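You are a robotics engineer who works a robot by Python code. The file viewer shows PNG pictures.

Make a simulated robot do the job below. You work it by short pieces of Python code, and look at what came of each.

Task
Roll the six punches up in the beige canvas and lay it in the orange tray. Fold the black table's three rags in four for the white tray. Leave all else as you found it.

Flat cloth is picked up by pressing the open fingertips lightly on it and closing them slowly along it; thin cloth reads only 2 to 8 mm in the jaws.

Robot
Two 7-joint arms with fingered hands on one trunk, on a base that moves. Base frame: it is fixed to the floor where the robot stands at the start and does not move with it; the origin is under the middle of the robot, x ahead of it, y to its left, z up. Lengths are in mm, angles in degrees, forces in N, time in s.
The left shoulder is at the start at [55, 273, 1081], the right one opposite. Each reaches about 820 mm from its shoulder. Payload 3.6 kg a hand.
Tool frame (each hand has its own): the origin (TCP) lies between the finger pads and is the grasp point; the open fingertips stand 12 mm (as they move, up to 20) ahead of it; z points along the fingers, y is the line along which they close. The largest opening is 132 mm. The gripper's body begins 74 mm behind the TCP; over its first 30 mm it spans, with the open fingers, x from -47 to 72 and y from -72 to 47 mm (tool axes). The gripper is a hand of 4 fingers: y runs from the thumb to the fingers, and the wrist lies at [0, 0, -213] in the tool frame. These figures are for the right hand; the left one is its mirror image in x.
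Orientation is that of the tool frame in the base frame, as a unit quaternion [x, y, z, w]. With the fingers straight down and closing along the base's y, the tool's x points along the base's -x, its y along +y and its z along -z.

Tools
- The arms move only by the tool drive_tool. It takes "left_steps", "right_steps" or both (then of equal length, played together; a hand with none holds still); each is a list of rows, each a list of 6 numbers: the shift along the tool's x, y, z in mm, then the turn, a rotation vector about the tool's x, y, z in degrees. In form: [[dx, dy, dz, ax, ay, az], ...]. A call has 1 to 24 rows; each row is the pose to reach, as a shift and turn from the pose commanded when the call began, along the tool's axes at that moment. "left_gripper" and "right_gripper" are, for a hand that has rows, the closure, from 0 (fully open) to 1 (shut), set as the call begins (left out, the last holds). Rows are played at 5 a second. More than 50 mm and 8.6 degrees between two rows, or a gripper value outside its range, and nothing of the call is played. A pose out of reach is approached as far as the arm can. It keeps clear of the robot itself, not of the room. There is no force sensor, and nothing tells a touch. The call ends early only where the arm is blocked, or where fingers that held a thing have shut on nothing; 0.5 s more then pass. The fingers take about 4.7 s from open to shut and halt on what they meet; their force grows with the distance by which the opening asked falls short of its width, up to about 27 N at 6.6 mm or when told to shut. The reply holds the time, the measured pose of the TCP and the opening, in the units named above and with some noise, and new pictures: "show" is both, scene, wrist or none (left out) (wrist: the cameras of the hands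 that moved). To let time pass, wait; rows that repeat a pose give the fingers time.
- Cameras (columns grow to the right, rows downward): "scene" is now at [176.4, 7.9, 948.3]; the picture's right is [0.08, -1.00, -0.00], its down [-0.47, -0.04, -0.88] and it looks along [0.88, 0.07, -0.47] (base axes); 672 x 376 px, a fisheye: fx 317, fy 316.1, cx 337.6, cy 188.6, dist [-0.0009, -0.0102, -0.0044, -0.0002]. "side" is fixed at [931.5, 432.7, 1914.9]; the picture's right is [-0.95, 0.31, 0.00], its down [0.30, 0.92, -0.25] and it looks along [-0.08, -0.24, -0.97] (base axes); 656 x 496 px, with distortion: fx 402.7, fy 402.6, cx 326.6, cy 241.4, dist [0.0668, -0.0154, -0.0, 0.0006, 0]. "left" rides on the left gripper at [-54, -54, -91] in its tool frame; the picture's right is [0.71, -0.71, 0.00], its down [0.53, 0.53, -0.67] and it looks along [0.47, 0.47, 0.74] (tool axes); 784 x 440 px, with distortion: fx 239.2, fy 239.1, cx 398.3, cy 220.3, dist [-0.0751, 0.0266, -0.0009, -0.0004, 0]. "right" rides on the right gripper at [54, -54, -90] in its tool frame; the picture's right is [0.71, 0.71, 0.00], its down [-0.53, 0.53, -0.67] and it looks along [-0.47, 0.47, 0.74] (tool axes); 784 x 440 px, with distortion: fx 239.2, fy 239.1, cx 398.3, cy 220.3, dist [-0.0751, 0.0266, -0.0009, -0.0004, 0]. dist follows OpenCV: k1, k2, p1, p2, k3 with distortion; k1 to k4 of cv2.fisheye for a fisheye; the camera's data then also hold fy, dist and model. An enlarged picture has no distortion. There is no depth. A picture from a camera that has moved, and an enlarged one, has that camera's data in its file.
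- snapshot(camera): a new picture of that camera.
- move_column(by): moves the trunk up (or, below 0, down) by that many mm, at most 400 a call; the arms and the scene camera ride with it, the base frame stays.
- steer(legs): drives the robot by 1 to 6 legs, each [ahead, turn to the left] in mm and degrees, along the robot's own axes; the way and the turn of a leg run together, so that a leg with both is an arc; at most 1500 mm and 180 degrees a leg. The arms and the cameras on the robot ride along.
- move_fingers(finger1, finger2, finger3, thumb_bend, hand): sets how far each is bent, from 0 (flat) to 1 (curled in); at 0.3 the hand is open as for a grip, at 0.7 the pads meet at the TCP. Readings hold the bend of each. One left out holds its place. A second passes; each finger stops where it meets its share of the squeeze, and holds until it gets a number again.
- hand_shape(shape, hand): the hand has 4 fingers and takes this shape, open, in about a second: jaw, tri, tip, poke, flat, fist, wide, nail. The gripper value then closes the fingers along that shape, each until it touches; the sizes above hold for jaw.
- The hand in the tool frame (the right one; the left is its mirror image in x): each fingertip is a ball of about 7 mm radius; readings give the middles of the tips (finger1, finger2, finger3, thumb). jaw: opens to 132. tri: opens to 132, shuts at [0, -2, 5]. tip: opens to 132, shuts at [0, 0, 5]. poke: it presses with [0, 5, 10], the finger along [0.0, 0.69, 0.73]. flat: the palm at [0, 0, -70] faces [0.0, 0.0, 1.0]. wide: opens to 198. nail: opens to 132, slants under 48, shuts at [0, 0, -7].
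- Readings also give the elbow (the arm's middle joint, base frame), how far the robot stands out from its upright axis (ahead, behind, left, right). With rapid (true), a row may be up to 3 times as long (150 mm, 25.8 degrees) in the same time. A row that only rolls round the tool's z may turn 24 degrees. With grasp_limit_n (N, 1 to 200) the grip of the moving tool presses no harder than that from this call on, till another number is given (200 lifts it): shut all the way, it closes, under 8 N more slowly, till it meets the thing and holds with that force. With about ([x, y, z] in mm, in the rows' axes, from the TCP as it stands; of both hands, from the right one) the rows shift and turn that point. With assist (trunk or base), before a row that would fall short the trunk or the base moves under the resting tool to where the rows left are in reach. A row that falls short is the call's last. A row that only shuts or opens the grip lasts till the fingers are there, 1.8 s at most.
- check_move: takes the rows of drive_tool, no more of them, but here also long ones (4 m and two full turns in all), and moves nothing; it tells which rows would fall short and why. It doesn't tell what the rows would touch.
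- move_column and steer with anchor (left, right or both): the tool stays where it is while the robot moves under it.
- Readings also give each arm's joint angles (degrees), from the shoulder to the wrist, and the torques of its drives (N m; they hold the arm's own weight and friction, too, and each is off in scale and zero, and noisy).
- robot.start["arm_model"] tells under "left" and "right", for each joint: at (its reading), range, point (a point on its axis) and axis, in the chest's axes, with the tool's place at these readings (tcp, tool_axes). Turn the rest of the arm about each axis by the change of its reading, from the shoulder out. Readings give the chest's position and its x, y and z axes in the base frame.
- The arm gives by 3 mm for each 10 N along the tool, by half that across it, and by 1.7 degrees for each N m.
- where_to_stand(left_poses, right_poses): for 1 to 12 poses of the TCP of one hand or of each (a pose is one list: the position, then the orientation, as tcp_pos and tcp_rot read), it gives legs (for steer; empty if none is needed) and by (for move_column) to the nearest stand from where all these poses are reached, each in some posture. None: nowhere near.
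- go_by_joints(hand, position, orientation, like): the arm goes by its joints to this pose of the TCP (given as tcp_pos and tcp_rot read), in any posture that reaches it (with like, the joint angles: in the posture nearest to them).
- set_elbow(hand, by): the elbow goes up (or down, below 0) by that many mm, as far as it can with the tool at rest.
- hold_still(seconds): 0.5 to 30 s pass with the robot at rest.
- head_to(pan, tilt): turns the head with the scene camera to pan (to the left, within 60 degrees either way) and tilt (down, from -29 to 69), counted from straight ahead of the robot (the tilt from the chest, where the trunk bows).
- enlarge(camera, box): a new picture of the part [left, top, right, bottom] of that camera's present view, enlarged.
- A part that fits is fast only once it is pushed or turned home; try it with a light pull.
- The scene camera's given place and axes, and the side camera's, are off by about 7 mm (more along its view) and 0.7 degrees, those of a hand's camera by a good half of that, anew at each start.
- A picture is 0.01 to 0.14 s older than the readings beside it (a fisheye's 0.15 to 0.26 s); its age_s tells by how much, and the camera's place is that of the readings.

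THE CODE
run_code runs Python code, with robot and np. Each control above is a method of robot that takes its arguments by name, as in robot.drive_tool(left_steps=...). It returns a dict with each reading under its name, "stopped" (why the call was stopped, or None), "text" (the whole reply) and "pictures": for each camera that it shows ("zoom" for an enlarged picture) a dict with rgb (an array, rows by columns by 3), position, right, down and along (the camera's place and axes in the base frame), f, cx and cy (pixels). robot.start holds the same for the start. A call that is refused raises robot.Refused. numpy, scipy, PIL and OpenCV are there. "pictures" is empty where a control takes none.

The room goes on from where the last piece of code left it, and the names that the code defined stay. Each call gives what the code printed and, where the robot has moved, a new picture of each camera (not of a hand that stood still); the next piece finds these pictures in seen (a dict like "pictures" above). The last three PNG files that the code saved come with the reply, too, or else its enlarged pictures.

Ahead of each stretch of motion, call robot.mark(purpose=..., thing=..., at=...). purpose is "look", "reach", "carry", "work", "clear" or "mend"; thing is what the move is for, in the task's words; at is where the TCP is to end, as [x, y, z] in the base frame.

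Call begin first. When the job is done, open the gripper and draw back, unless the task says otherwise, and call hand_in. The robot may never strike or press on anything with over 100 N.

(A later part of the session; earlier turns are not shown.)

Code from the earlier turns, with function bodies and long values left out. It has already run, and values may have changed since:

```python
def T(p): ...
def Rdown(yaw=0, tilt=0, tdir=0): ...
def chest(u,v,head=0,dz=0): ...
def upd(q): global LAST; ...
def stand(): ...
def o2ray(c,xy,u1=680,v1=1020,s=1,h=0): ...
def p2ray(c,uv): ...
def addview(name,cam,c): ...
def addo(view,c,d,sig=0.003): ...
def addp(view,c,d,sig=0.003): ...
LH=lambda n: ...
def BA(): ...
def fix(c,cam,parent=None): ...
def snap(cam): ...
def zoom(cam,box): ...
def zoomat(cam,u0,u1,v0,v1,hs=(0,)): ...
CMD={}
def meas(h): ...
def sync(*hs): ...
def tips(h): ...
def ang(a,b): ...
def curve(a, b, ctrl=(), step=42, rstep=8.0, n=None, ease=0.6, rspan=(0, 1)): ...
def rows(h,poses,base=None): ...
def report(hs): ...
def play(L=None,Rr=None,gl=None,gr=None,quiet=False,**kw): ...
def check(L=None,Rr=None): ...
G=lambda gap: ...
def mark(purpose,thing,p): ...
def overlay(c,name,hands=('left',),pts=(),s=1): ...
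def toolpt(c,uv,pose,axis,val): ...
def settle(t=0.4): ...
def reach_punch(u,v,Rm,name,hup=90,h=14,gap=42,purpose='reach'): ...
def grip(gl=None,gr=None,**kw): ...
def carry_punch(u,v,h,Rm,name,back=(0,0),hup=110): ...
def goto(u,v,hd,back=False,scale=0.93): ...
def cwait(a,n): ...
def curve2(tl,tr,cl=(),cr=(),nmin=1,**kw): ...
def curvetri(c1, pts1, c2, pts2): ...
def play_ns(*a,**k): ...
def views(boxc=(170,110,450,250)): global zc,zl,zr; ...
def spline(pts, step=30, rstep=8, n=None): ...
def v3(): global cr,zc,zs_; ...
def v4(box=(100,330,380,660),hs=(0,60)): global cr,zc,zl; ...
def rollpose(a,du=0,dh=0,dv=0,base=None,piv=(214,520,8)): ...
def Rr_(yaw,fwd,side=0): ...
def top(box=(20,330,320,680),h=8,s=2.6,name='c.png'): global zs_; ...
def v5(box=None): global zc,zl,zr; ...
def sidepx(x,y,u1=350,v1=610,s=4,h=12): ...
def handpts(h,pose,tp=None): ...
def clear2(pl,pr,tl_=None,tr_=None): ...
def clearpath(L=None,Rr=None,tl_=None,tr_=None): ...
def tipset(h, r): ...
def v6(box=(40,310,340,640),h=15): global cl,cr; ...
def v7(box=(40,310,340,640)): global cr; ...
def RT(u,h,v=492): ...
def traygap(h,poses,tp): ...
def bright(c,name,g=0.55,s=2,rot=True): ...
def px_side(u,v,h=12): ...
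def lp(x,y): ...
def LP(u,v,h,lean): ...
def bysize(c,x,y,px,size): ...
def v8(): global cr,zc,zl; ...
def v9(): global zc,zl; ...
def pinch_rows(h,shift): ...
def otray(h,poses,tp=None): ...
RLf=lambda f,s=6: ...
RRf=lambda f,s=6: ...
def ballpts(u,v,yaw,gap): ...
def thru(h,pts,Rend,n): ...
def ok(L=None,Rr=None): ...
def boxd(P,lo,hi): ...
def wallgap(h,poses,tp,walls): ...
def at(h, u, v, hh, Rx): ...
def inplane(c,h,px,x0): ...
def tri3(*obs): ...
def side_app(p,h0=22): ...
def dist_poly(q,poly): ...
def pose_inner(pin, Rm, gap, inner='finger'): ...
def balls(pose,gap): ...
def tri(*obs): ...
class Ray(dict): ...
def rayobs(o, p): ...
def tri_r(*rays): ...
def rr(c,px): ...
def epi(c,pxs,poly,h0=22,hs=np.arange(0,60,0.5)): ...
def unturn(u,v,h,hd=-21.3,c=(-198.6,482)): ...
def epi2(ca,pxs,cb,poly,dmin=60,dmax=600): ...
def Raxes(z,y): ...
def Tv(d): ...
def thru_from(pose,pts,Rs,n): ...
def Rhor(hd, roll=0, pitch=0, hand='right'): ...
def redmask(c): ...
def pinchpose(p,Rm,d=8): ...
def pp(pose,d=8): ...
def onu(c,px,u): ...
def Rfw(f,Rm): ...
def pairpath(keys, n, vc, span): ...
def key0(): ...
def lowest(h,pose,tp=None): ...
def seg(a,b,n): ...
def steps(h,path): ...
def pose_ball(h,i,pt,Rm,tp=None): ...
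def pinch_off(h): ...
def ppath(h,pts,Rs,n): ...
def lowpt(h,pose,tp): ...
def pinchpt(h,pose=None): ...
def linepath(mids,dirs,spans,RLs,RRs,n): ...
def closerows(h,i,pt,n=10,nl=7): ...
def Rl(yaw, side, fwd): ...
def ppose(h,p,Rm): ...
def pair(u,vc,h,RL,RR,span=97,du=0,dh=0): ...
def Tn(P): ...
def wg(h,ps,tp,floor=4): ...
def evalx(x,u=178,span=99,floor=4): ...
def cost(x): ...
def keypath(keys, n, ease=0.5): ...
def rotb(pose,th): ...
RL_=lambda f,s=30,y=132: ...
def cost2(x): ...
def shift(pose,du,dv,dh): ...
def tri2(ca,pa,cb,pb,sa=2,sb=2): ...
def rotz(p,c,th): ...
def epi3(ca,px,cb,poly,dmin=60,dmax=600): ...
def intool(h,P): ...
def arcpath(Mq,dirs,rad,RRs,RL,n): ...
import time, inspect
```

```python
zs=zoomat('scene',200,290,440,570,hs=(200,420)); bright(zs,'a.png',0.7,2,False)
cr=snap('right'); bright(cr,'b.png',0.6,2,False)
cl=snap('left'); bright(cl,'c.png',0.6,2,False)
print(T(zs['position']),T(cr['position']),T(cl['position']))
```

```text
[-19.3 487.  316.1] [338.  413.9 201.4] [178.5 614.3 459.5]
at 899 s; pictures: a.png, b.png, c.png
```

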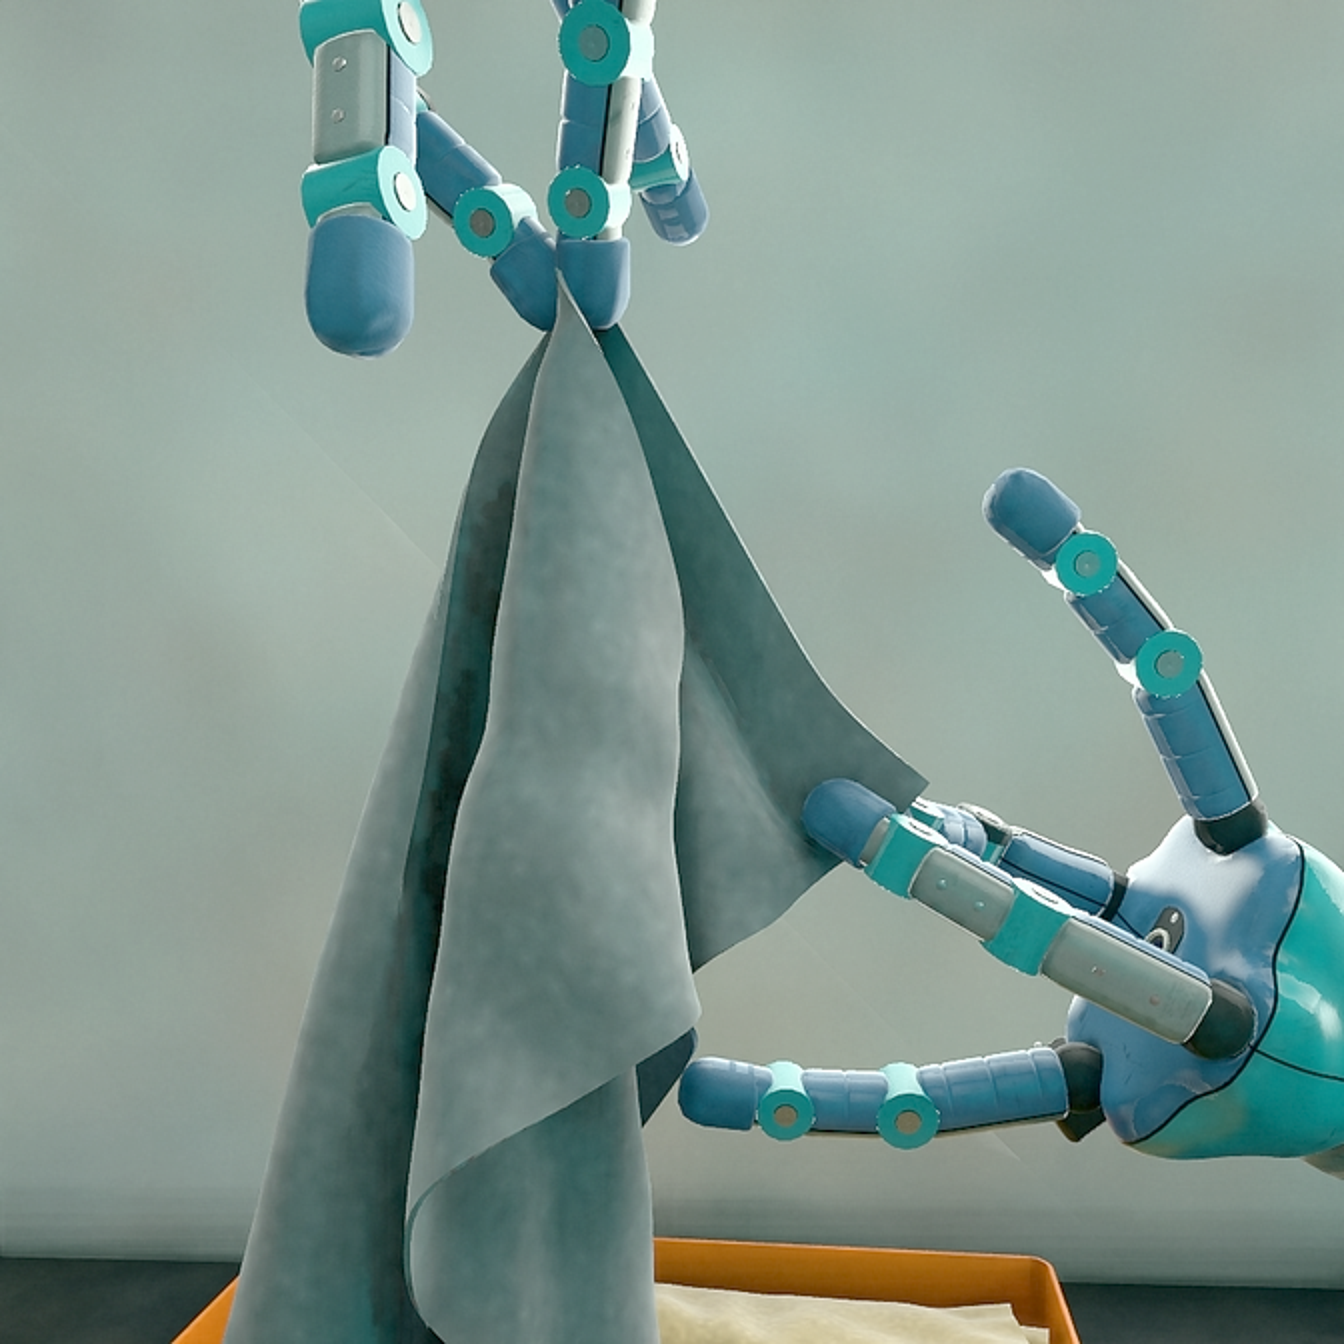

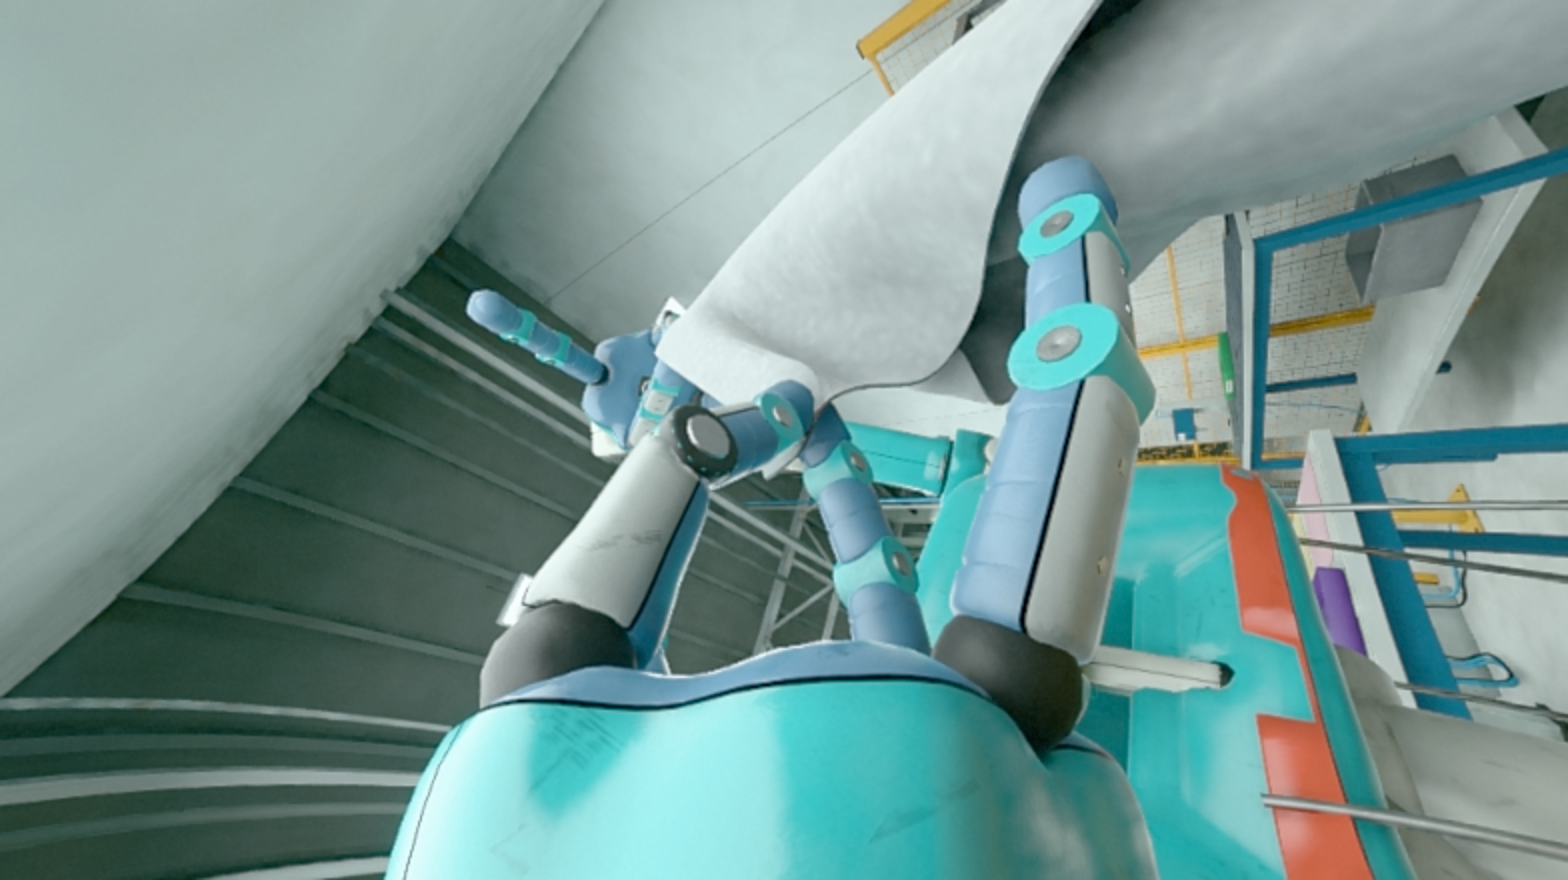

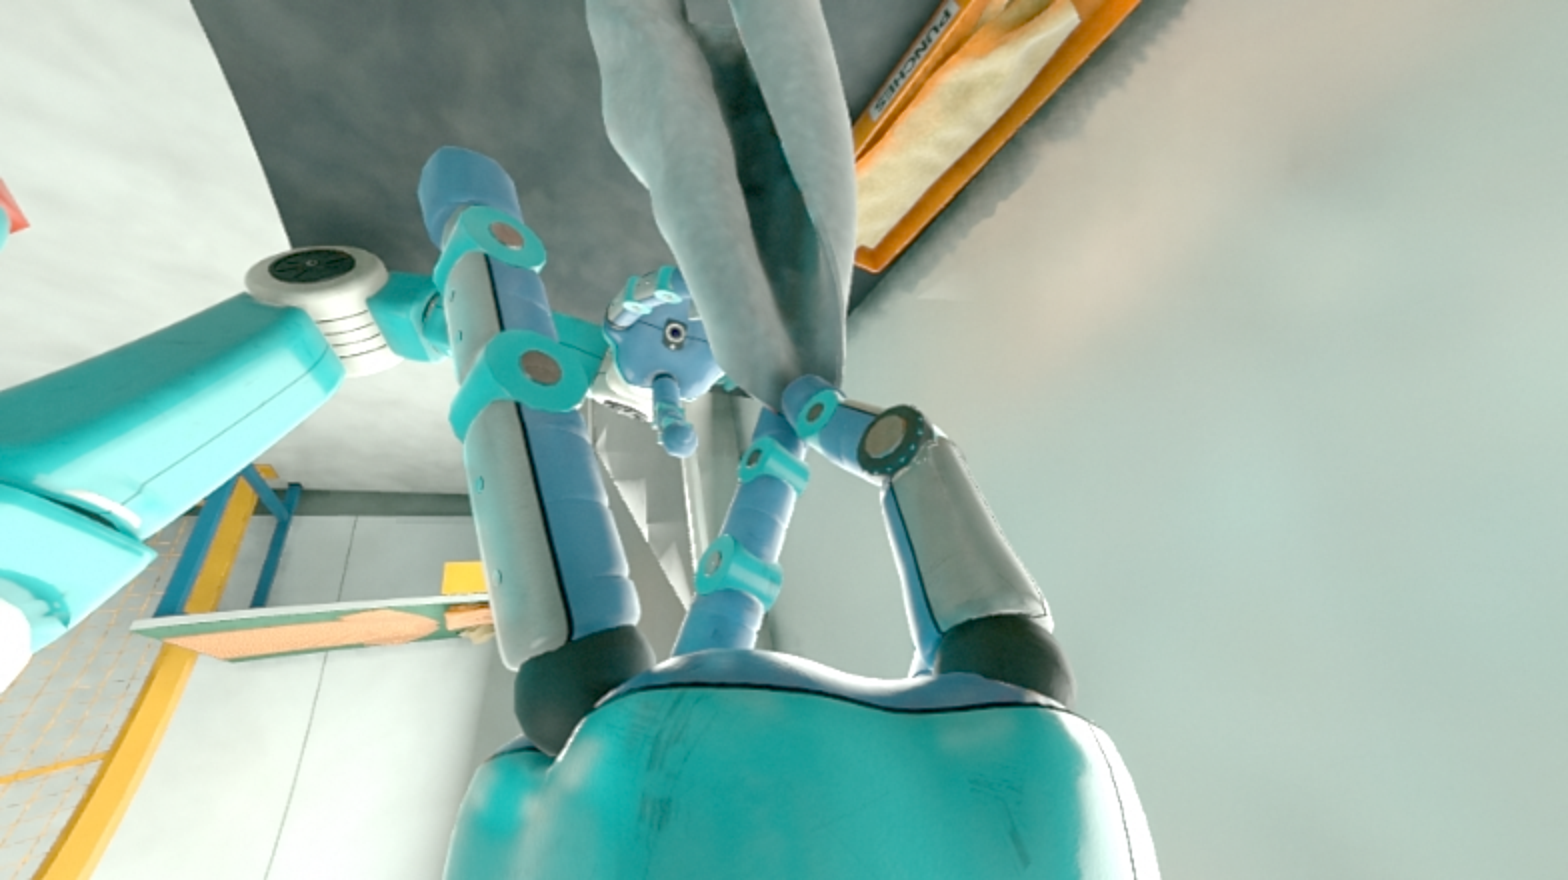

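```python
zr=zoom('right',(400,100,560,240)); bright(zr,'a.png',0.55,2,False)
zs2=zoomat('scene',215,260,470,545,hs=(200,300)); bright(zs2,'b.png',0.55,2,False)
zd=zoomat('side',170,330,400,600,hs=(250,400)); bright(zd,'c.png',0.55,2,False)
print(zr['rgb'].shape,zs2['rgb'].shape,zd['rgb'].shape)
```

```text
(443, 784, 3) (672, 672, 3) (502, 656, 3)
at 899 s; pictures: a.png, b.png, c.png
```

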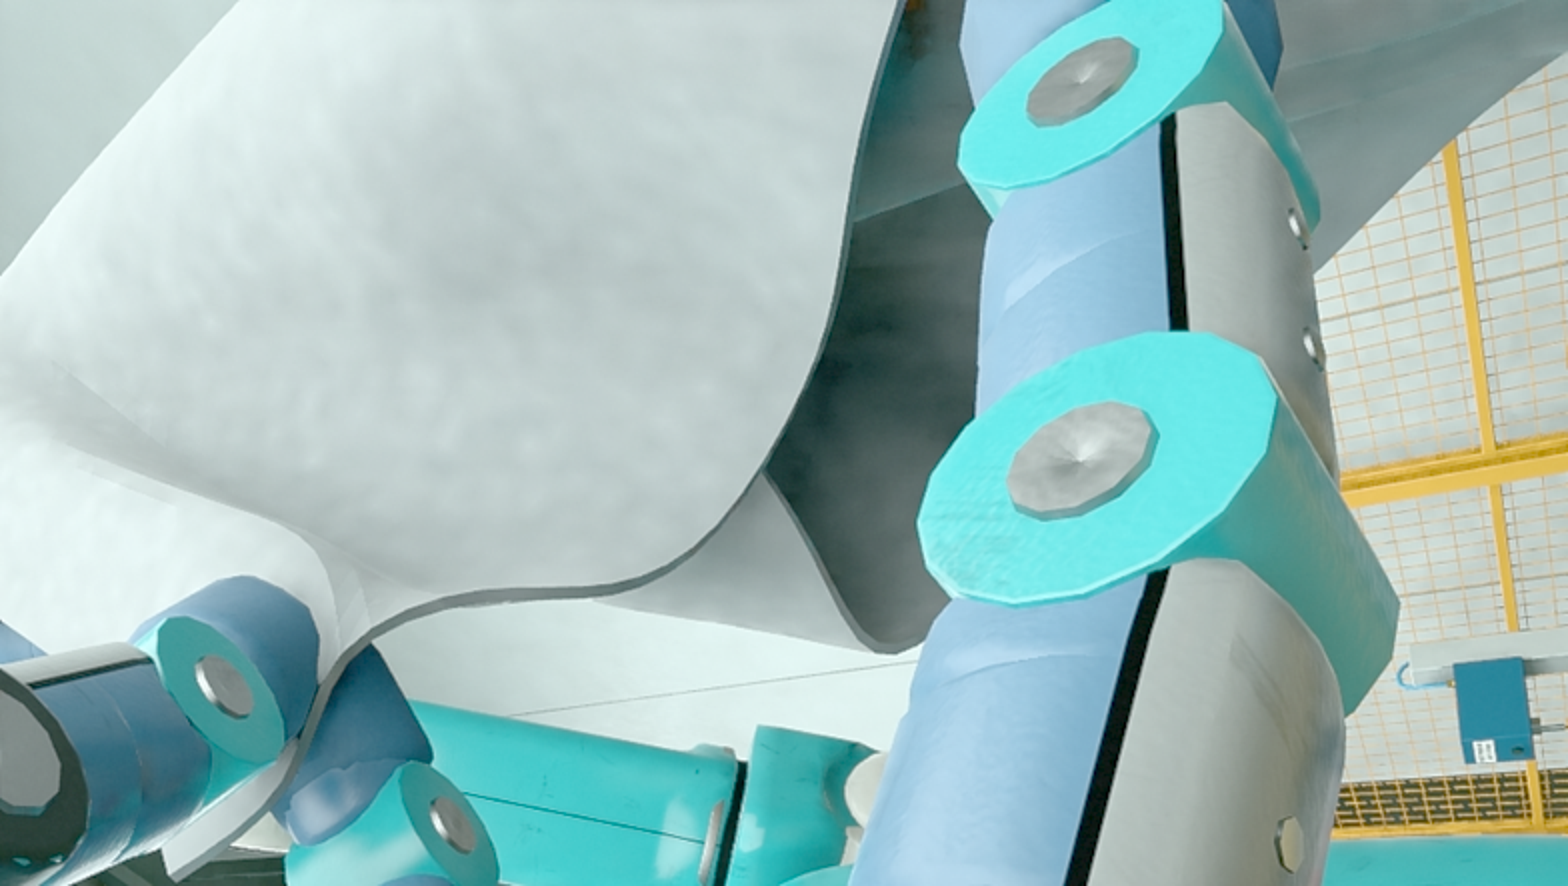

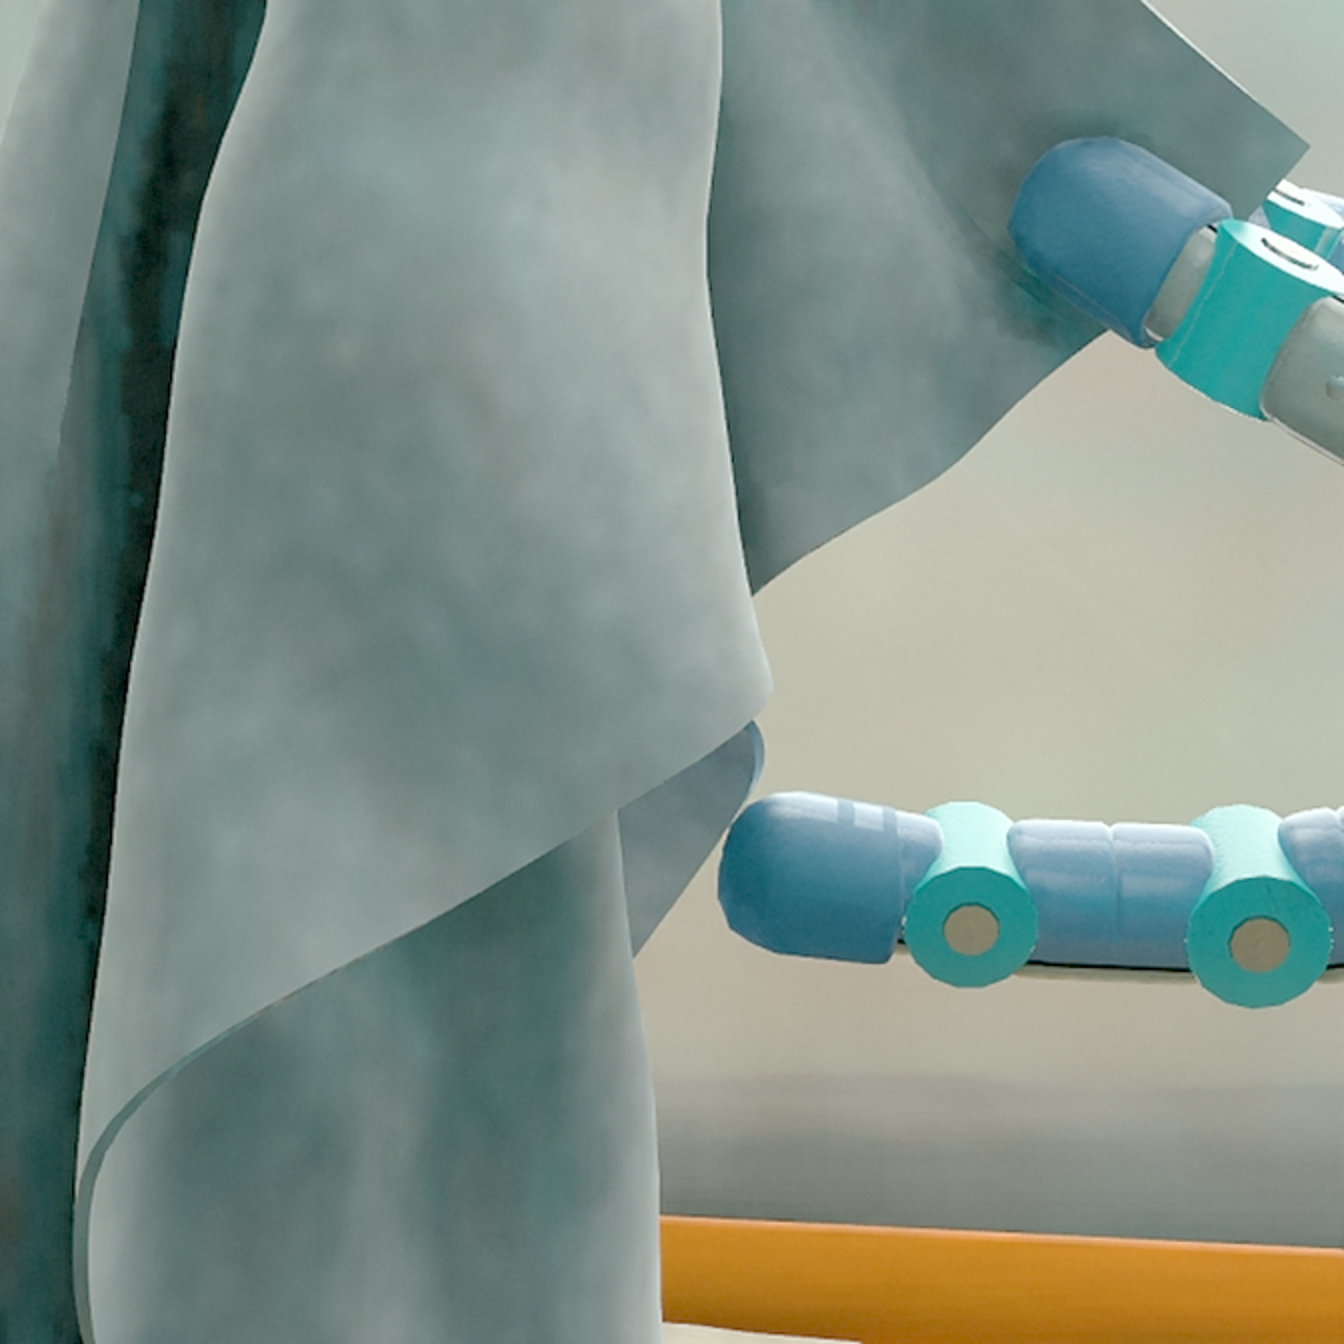

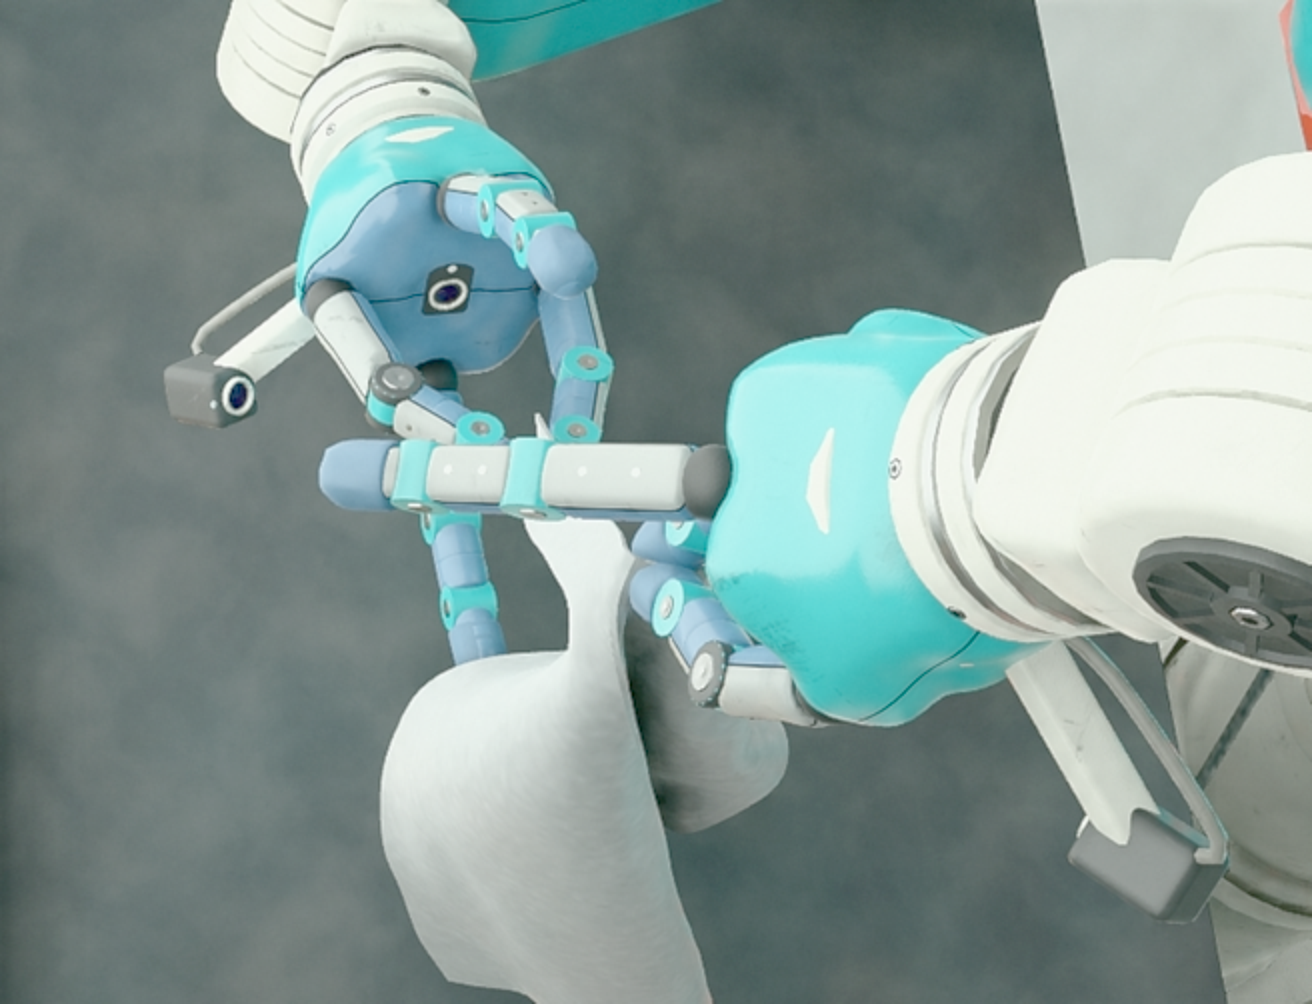

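```python
for Rm,nm in ((Rdown(135,28,5),'135,28,5'),(Rdown(130,30,10),'130,30,10'),(Rdown(125,35,15),'125,35,15')):
    L=curve(CMD['left'],ppose('left',(249,530,395),Rm),rstep=6)
    print(nm,len(L),ok(L,None).strip()[:300],clearpath(L,None))
print(T(tips('right')),T(tips('left')))
```

```text
135,28,5 7 every row is in reach
left fingertips at the last pose, as now bent (base frame): [[728.0, 345.0, 1221.0], [770.0, 273.0, 1238.0], [809.0, 204.0, 1272.0], [775.0, 277.0, 1243.0]] [77, 76, 75, 74, 74, 74, 74]
130,30,10 8 every row is in reach
left fingertips at the last pose, as now bent (base frame): [[733.0, 349.0, 1226.0], [770.0, 273.0, 1238.0], [803.0, 200.0, 1268.0], [775.0, 277.0, 1244.0]] [77, 76, 75, 74, 74, 74, 74, 70]
125,35,15 10 every row is in reach
left fingertips at the last pose, as now bent (base frame): [[739.0, 353.0, 1230.0], [770.0, 273.0, 1237.0], [796.0, 196.0, 1263.0], [775.0, 276.0, 1244.0]] [77, 76, 75, 74, 73, 73, 73, 72, 67, 61]
[[273.3 507.3 218. ]
 [257.1 476.2 284.9]
 [255.7 439.6 350.5]
 [263.4 474.2 285. ]] [[169.6 549.8 369.3]
 [247.4 526.6 394.4]
 [322.1 511.8 435.5]
 [249.  533.5 396. ]]
at 899 s; pictures: scene, side
```

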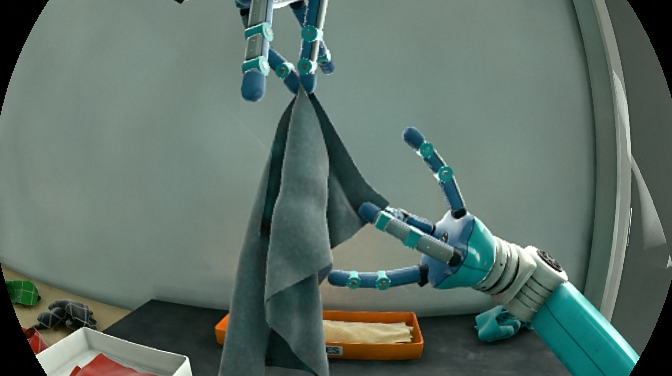

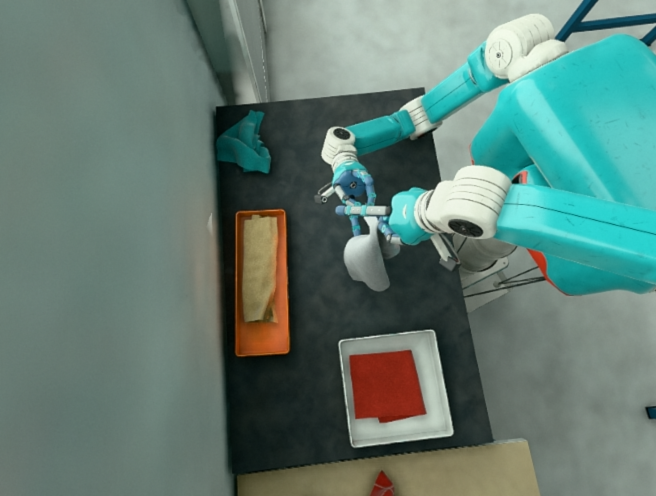

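```python
L=curve(CMD['left'],ppose('left',(249,530,395),Rdown(130,30,10)),rstep=6)
mark('work','grey rag',L[-1][0])
play_ns(L,None)
def look3(box=(200,290,440,570),hs=(200,420),g=0.6):
    global zs,cr,cl,zr
    zs=zoomat('scene',*box,hs=hs); bright(zs,'a.png',0.7,2,False)
    zr=zoom('right',(330,40,600,260)); bright(zr,'b.png',g,2,False)
    cl=snap('left'); bright(cl,'c.png',g,2,False)
look3()
```

```text
left tcp [245.2 528.2 400.4] err [ 0.3 -0.4 -0.4] rot err 0.2 gap 0.0 tip h [380.  392.  421.9 396.7] q [ 155.   19. -120.   85.  -43.   51.   93.]
at 902 s; pictures: scene, left, side, a.png, b.png, c.png
```

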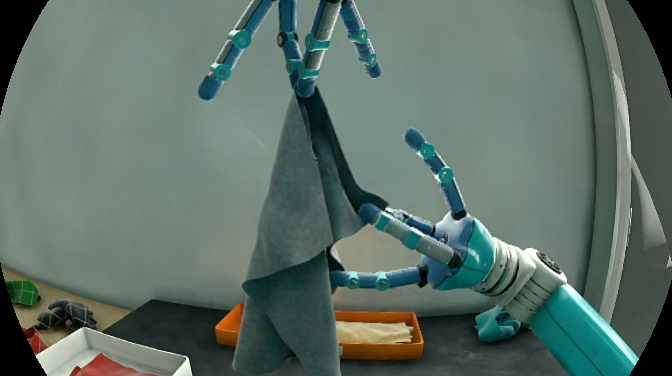

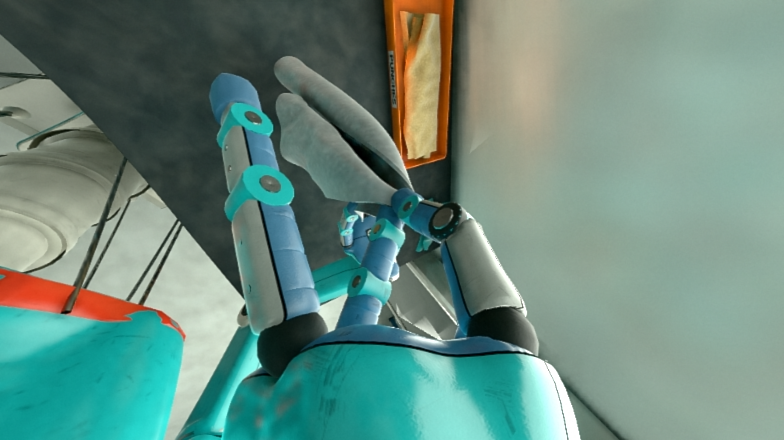

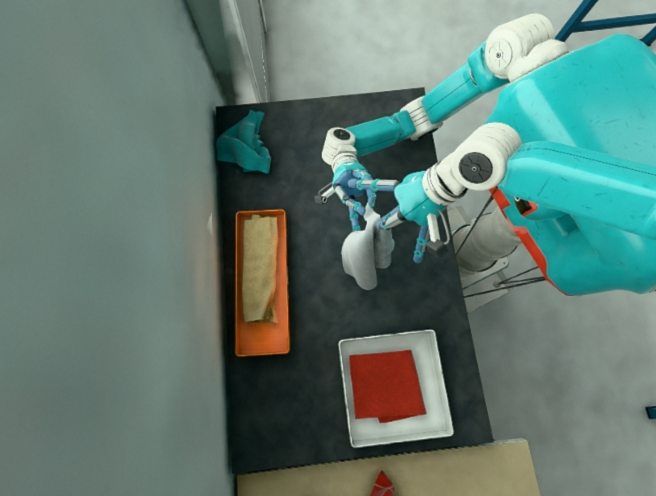

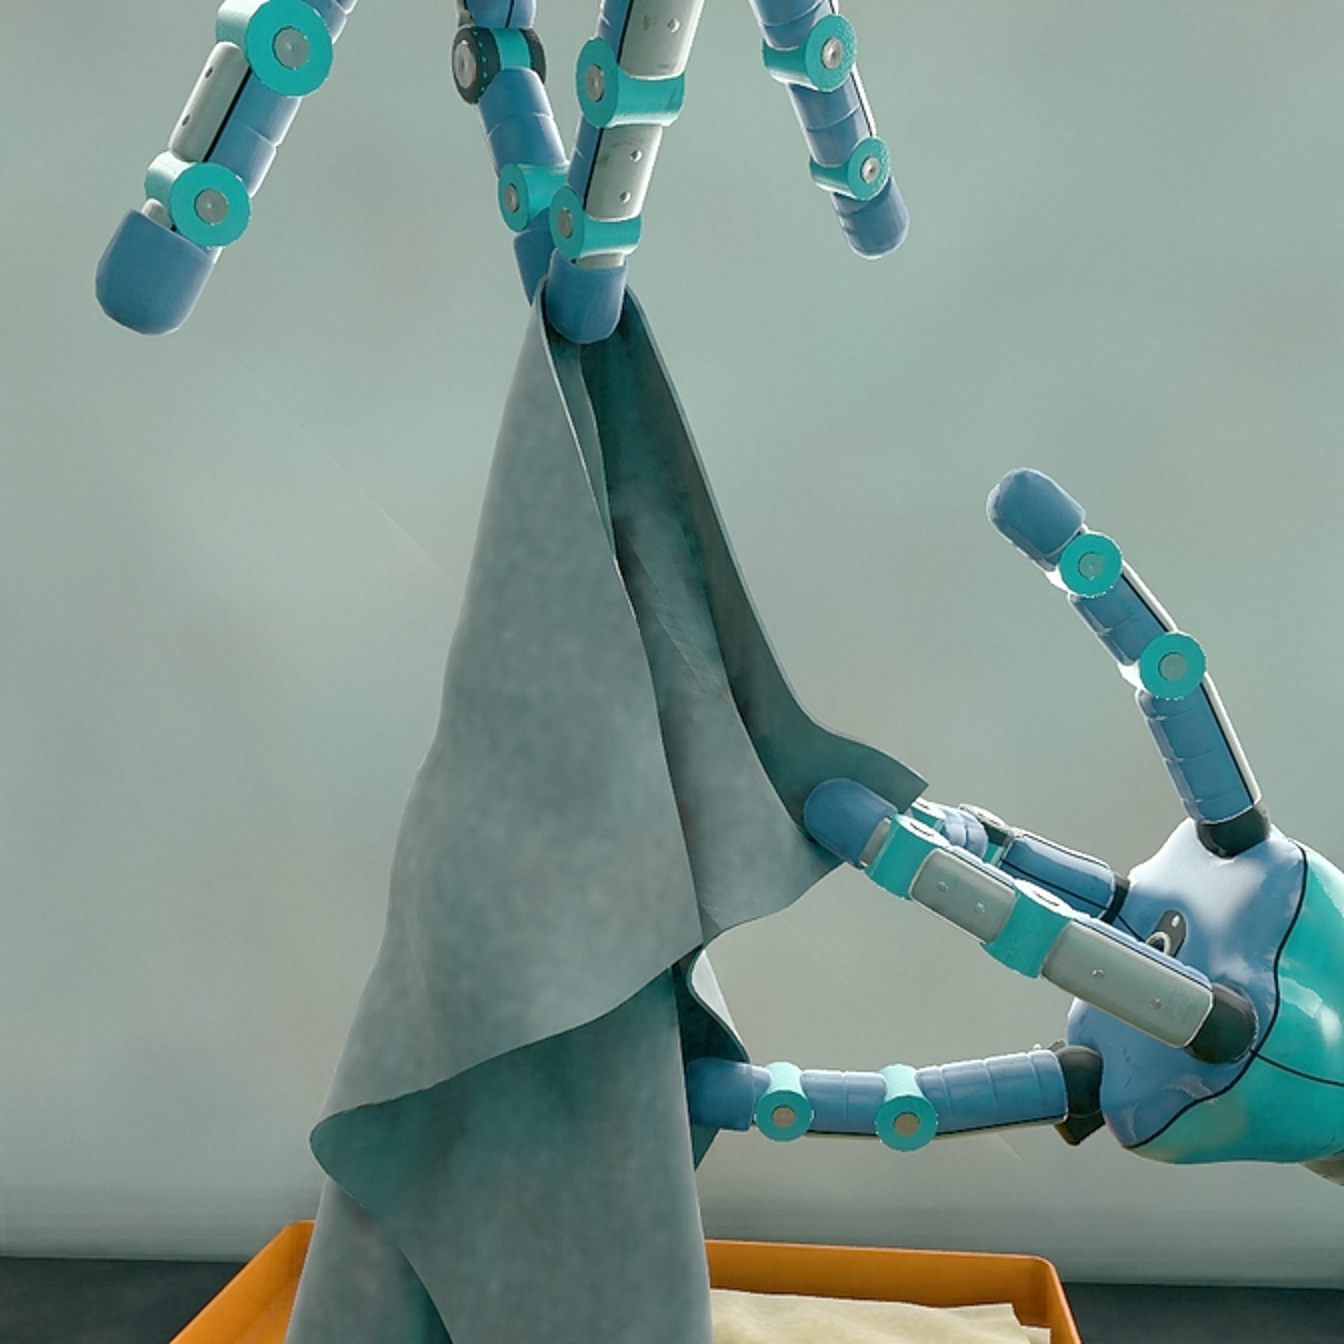

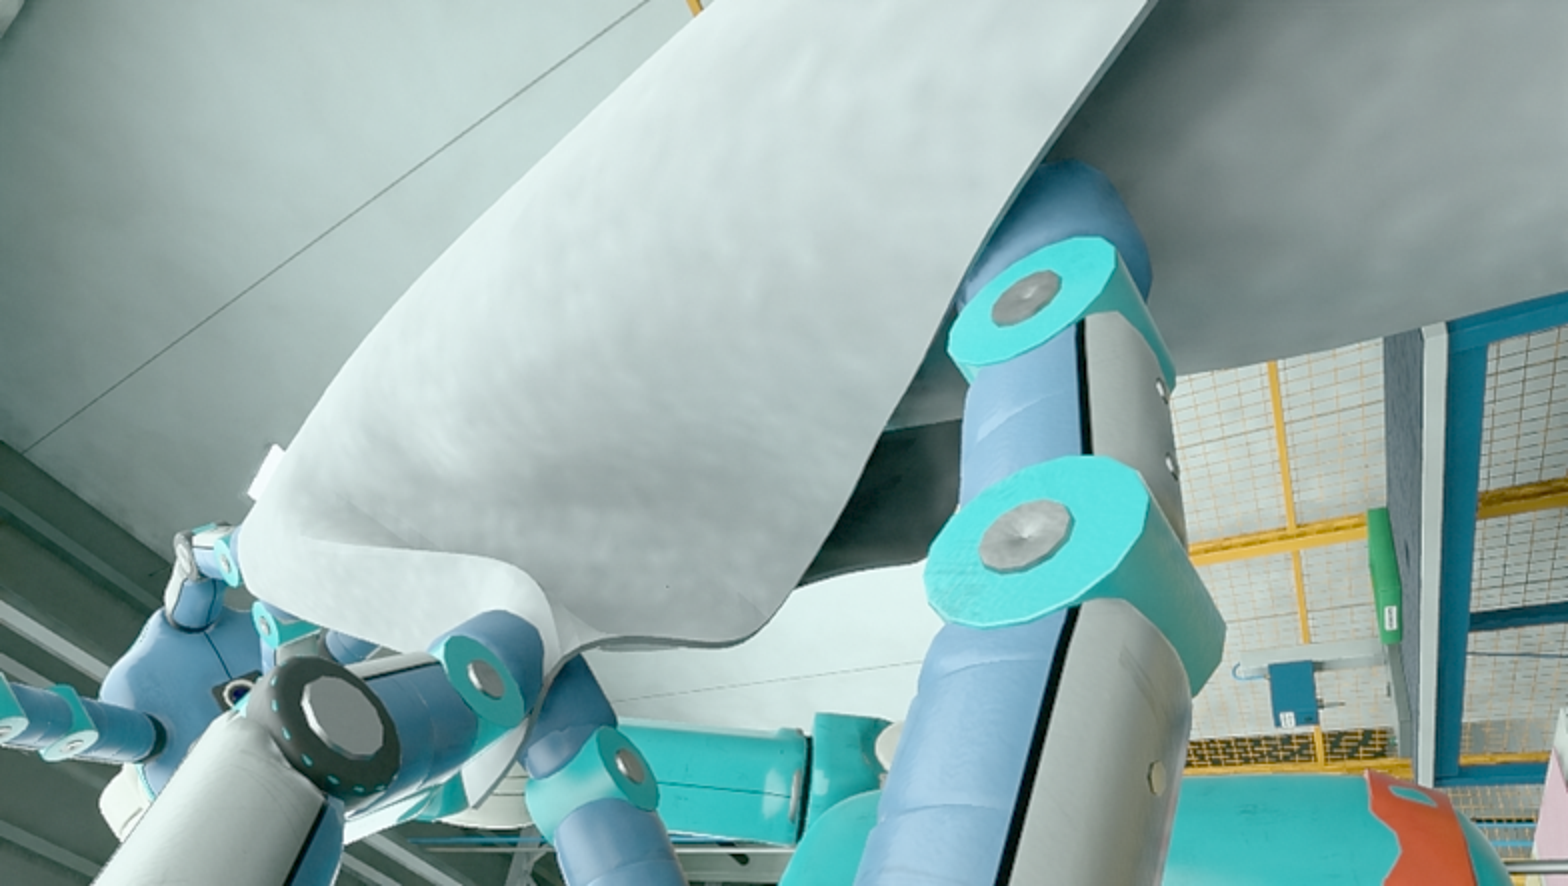

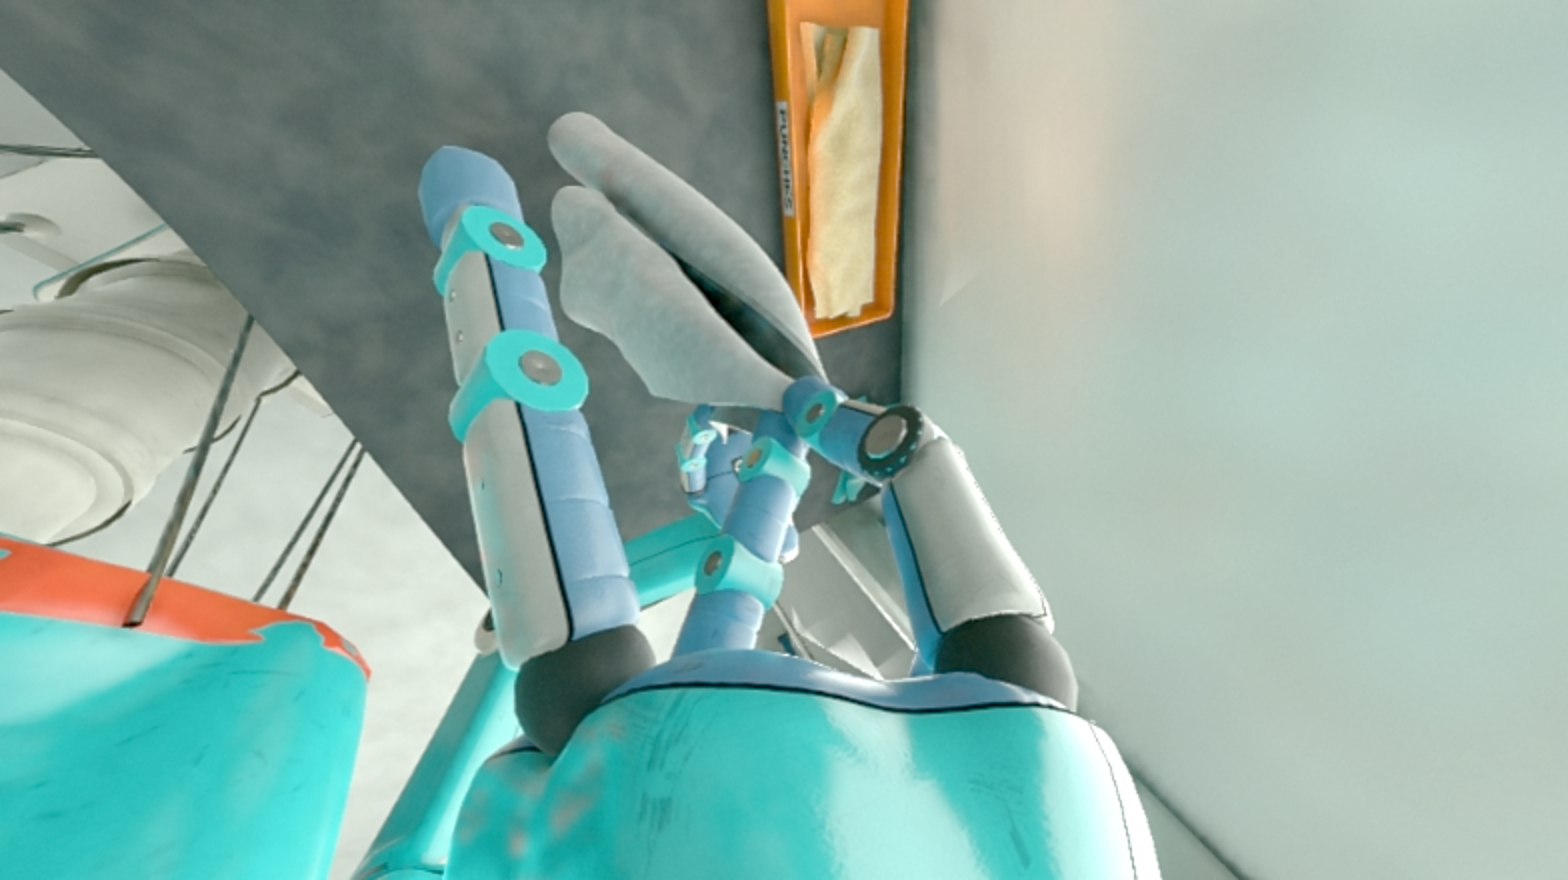

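```python
zs2=zoomat('scene',215,260,465,545,hs=(210,310)); bright(zs2,'a.png',0.55,2,False)
zl=zoom('left',(260,80,440,240)); bright(zl,'b.png',0.7,2,False)
zd=zoomat('side',190,320,430,600,hs=(230,330)); bright(zd,'c.png',0.8,2,False)
print(zs2['rgb'].shape,zl['rgb'].shape,zd['rgb'].shape)
```

```text
(672, 672, 3) (443, 784, 3) (502, 656, 3)
at 902 s; pictures: a.png, b.png, c.png
```

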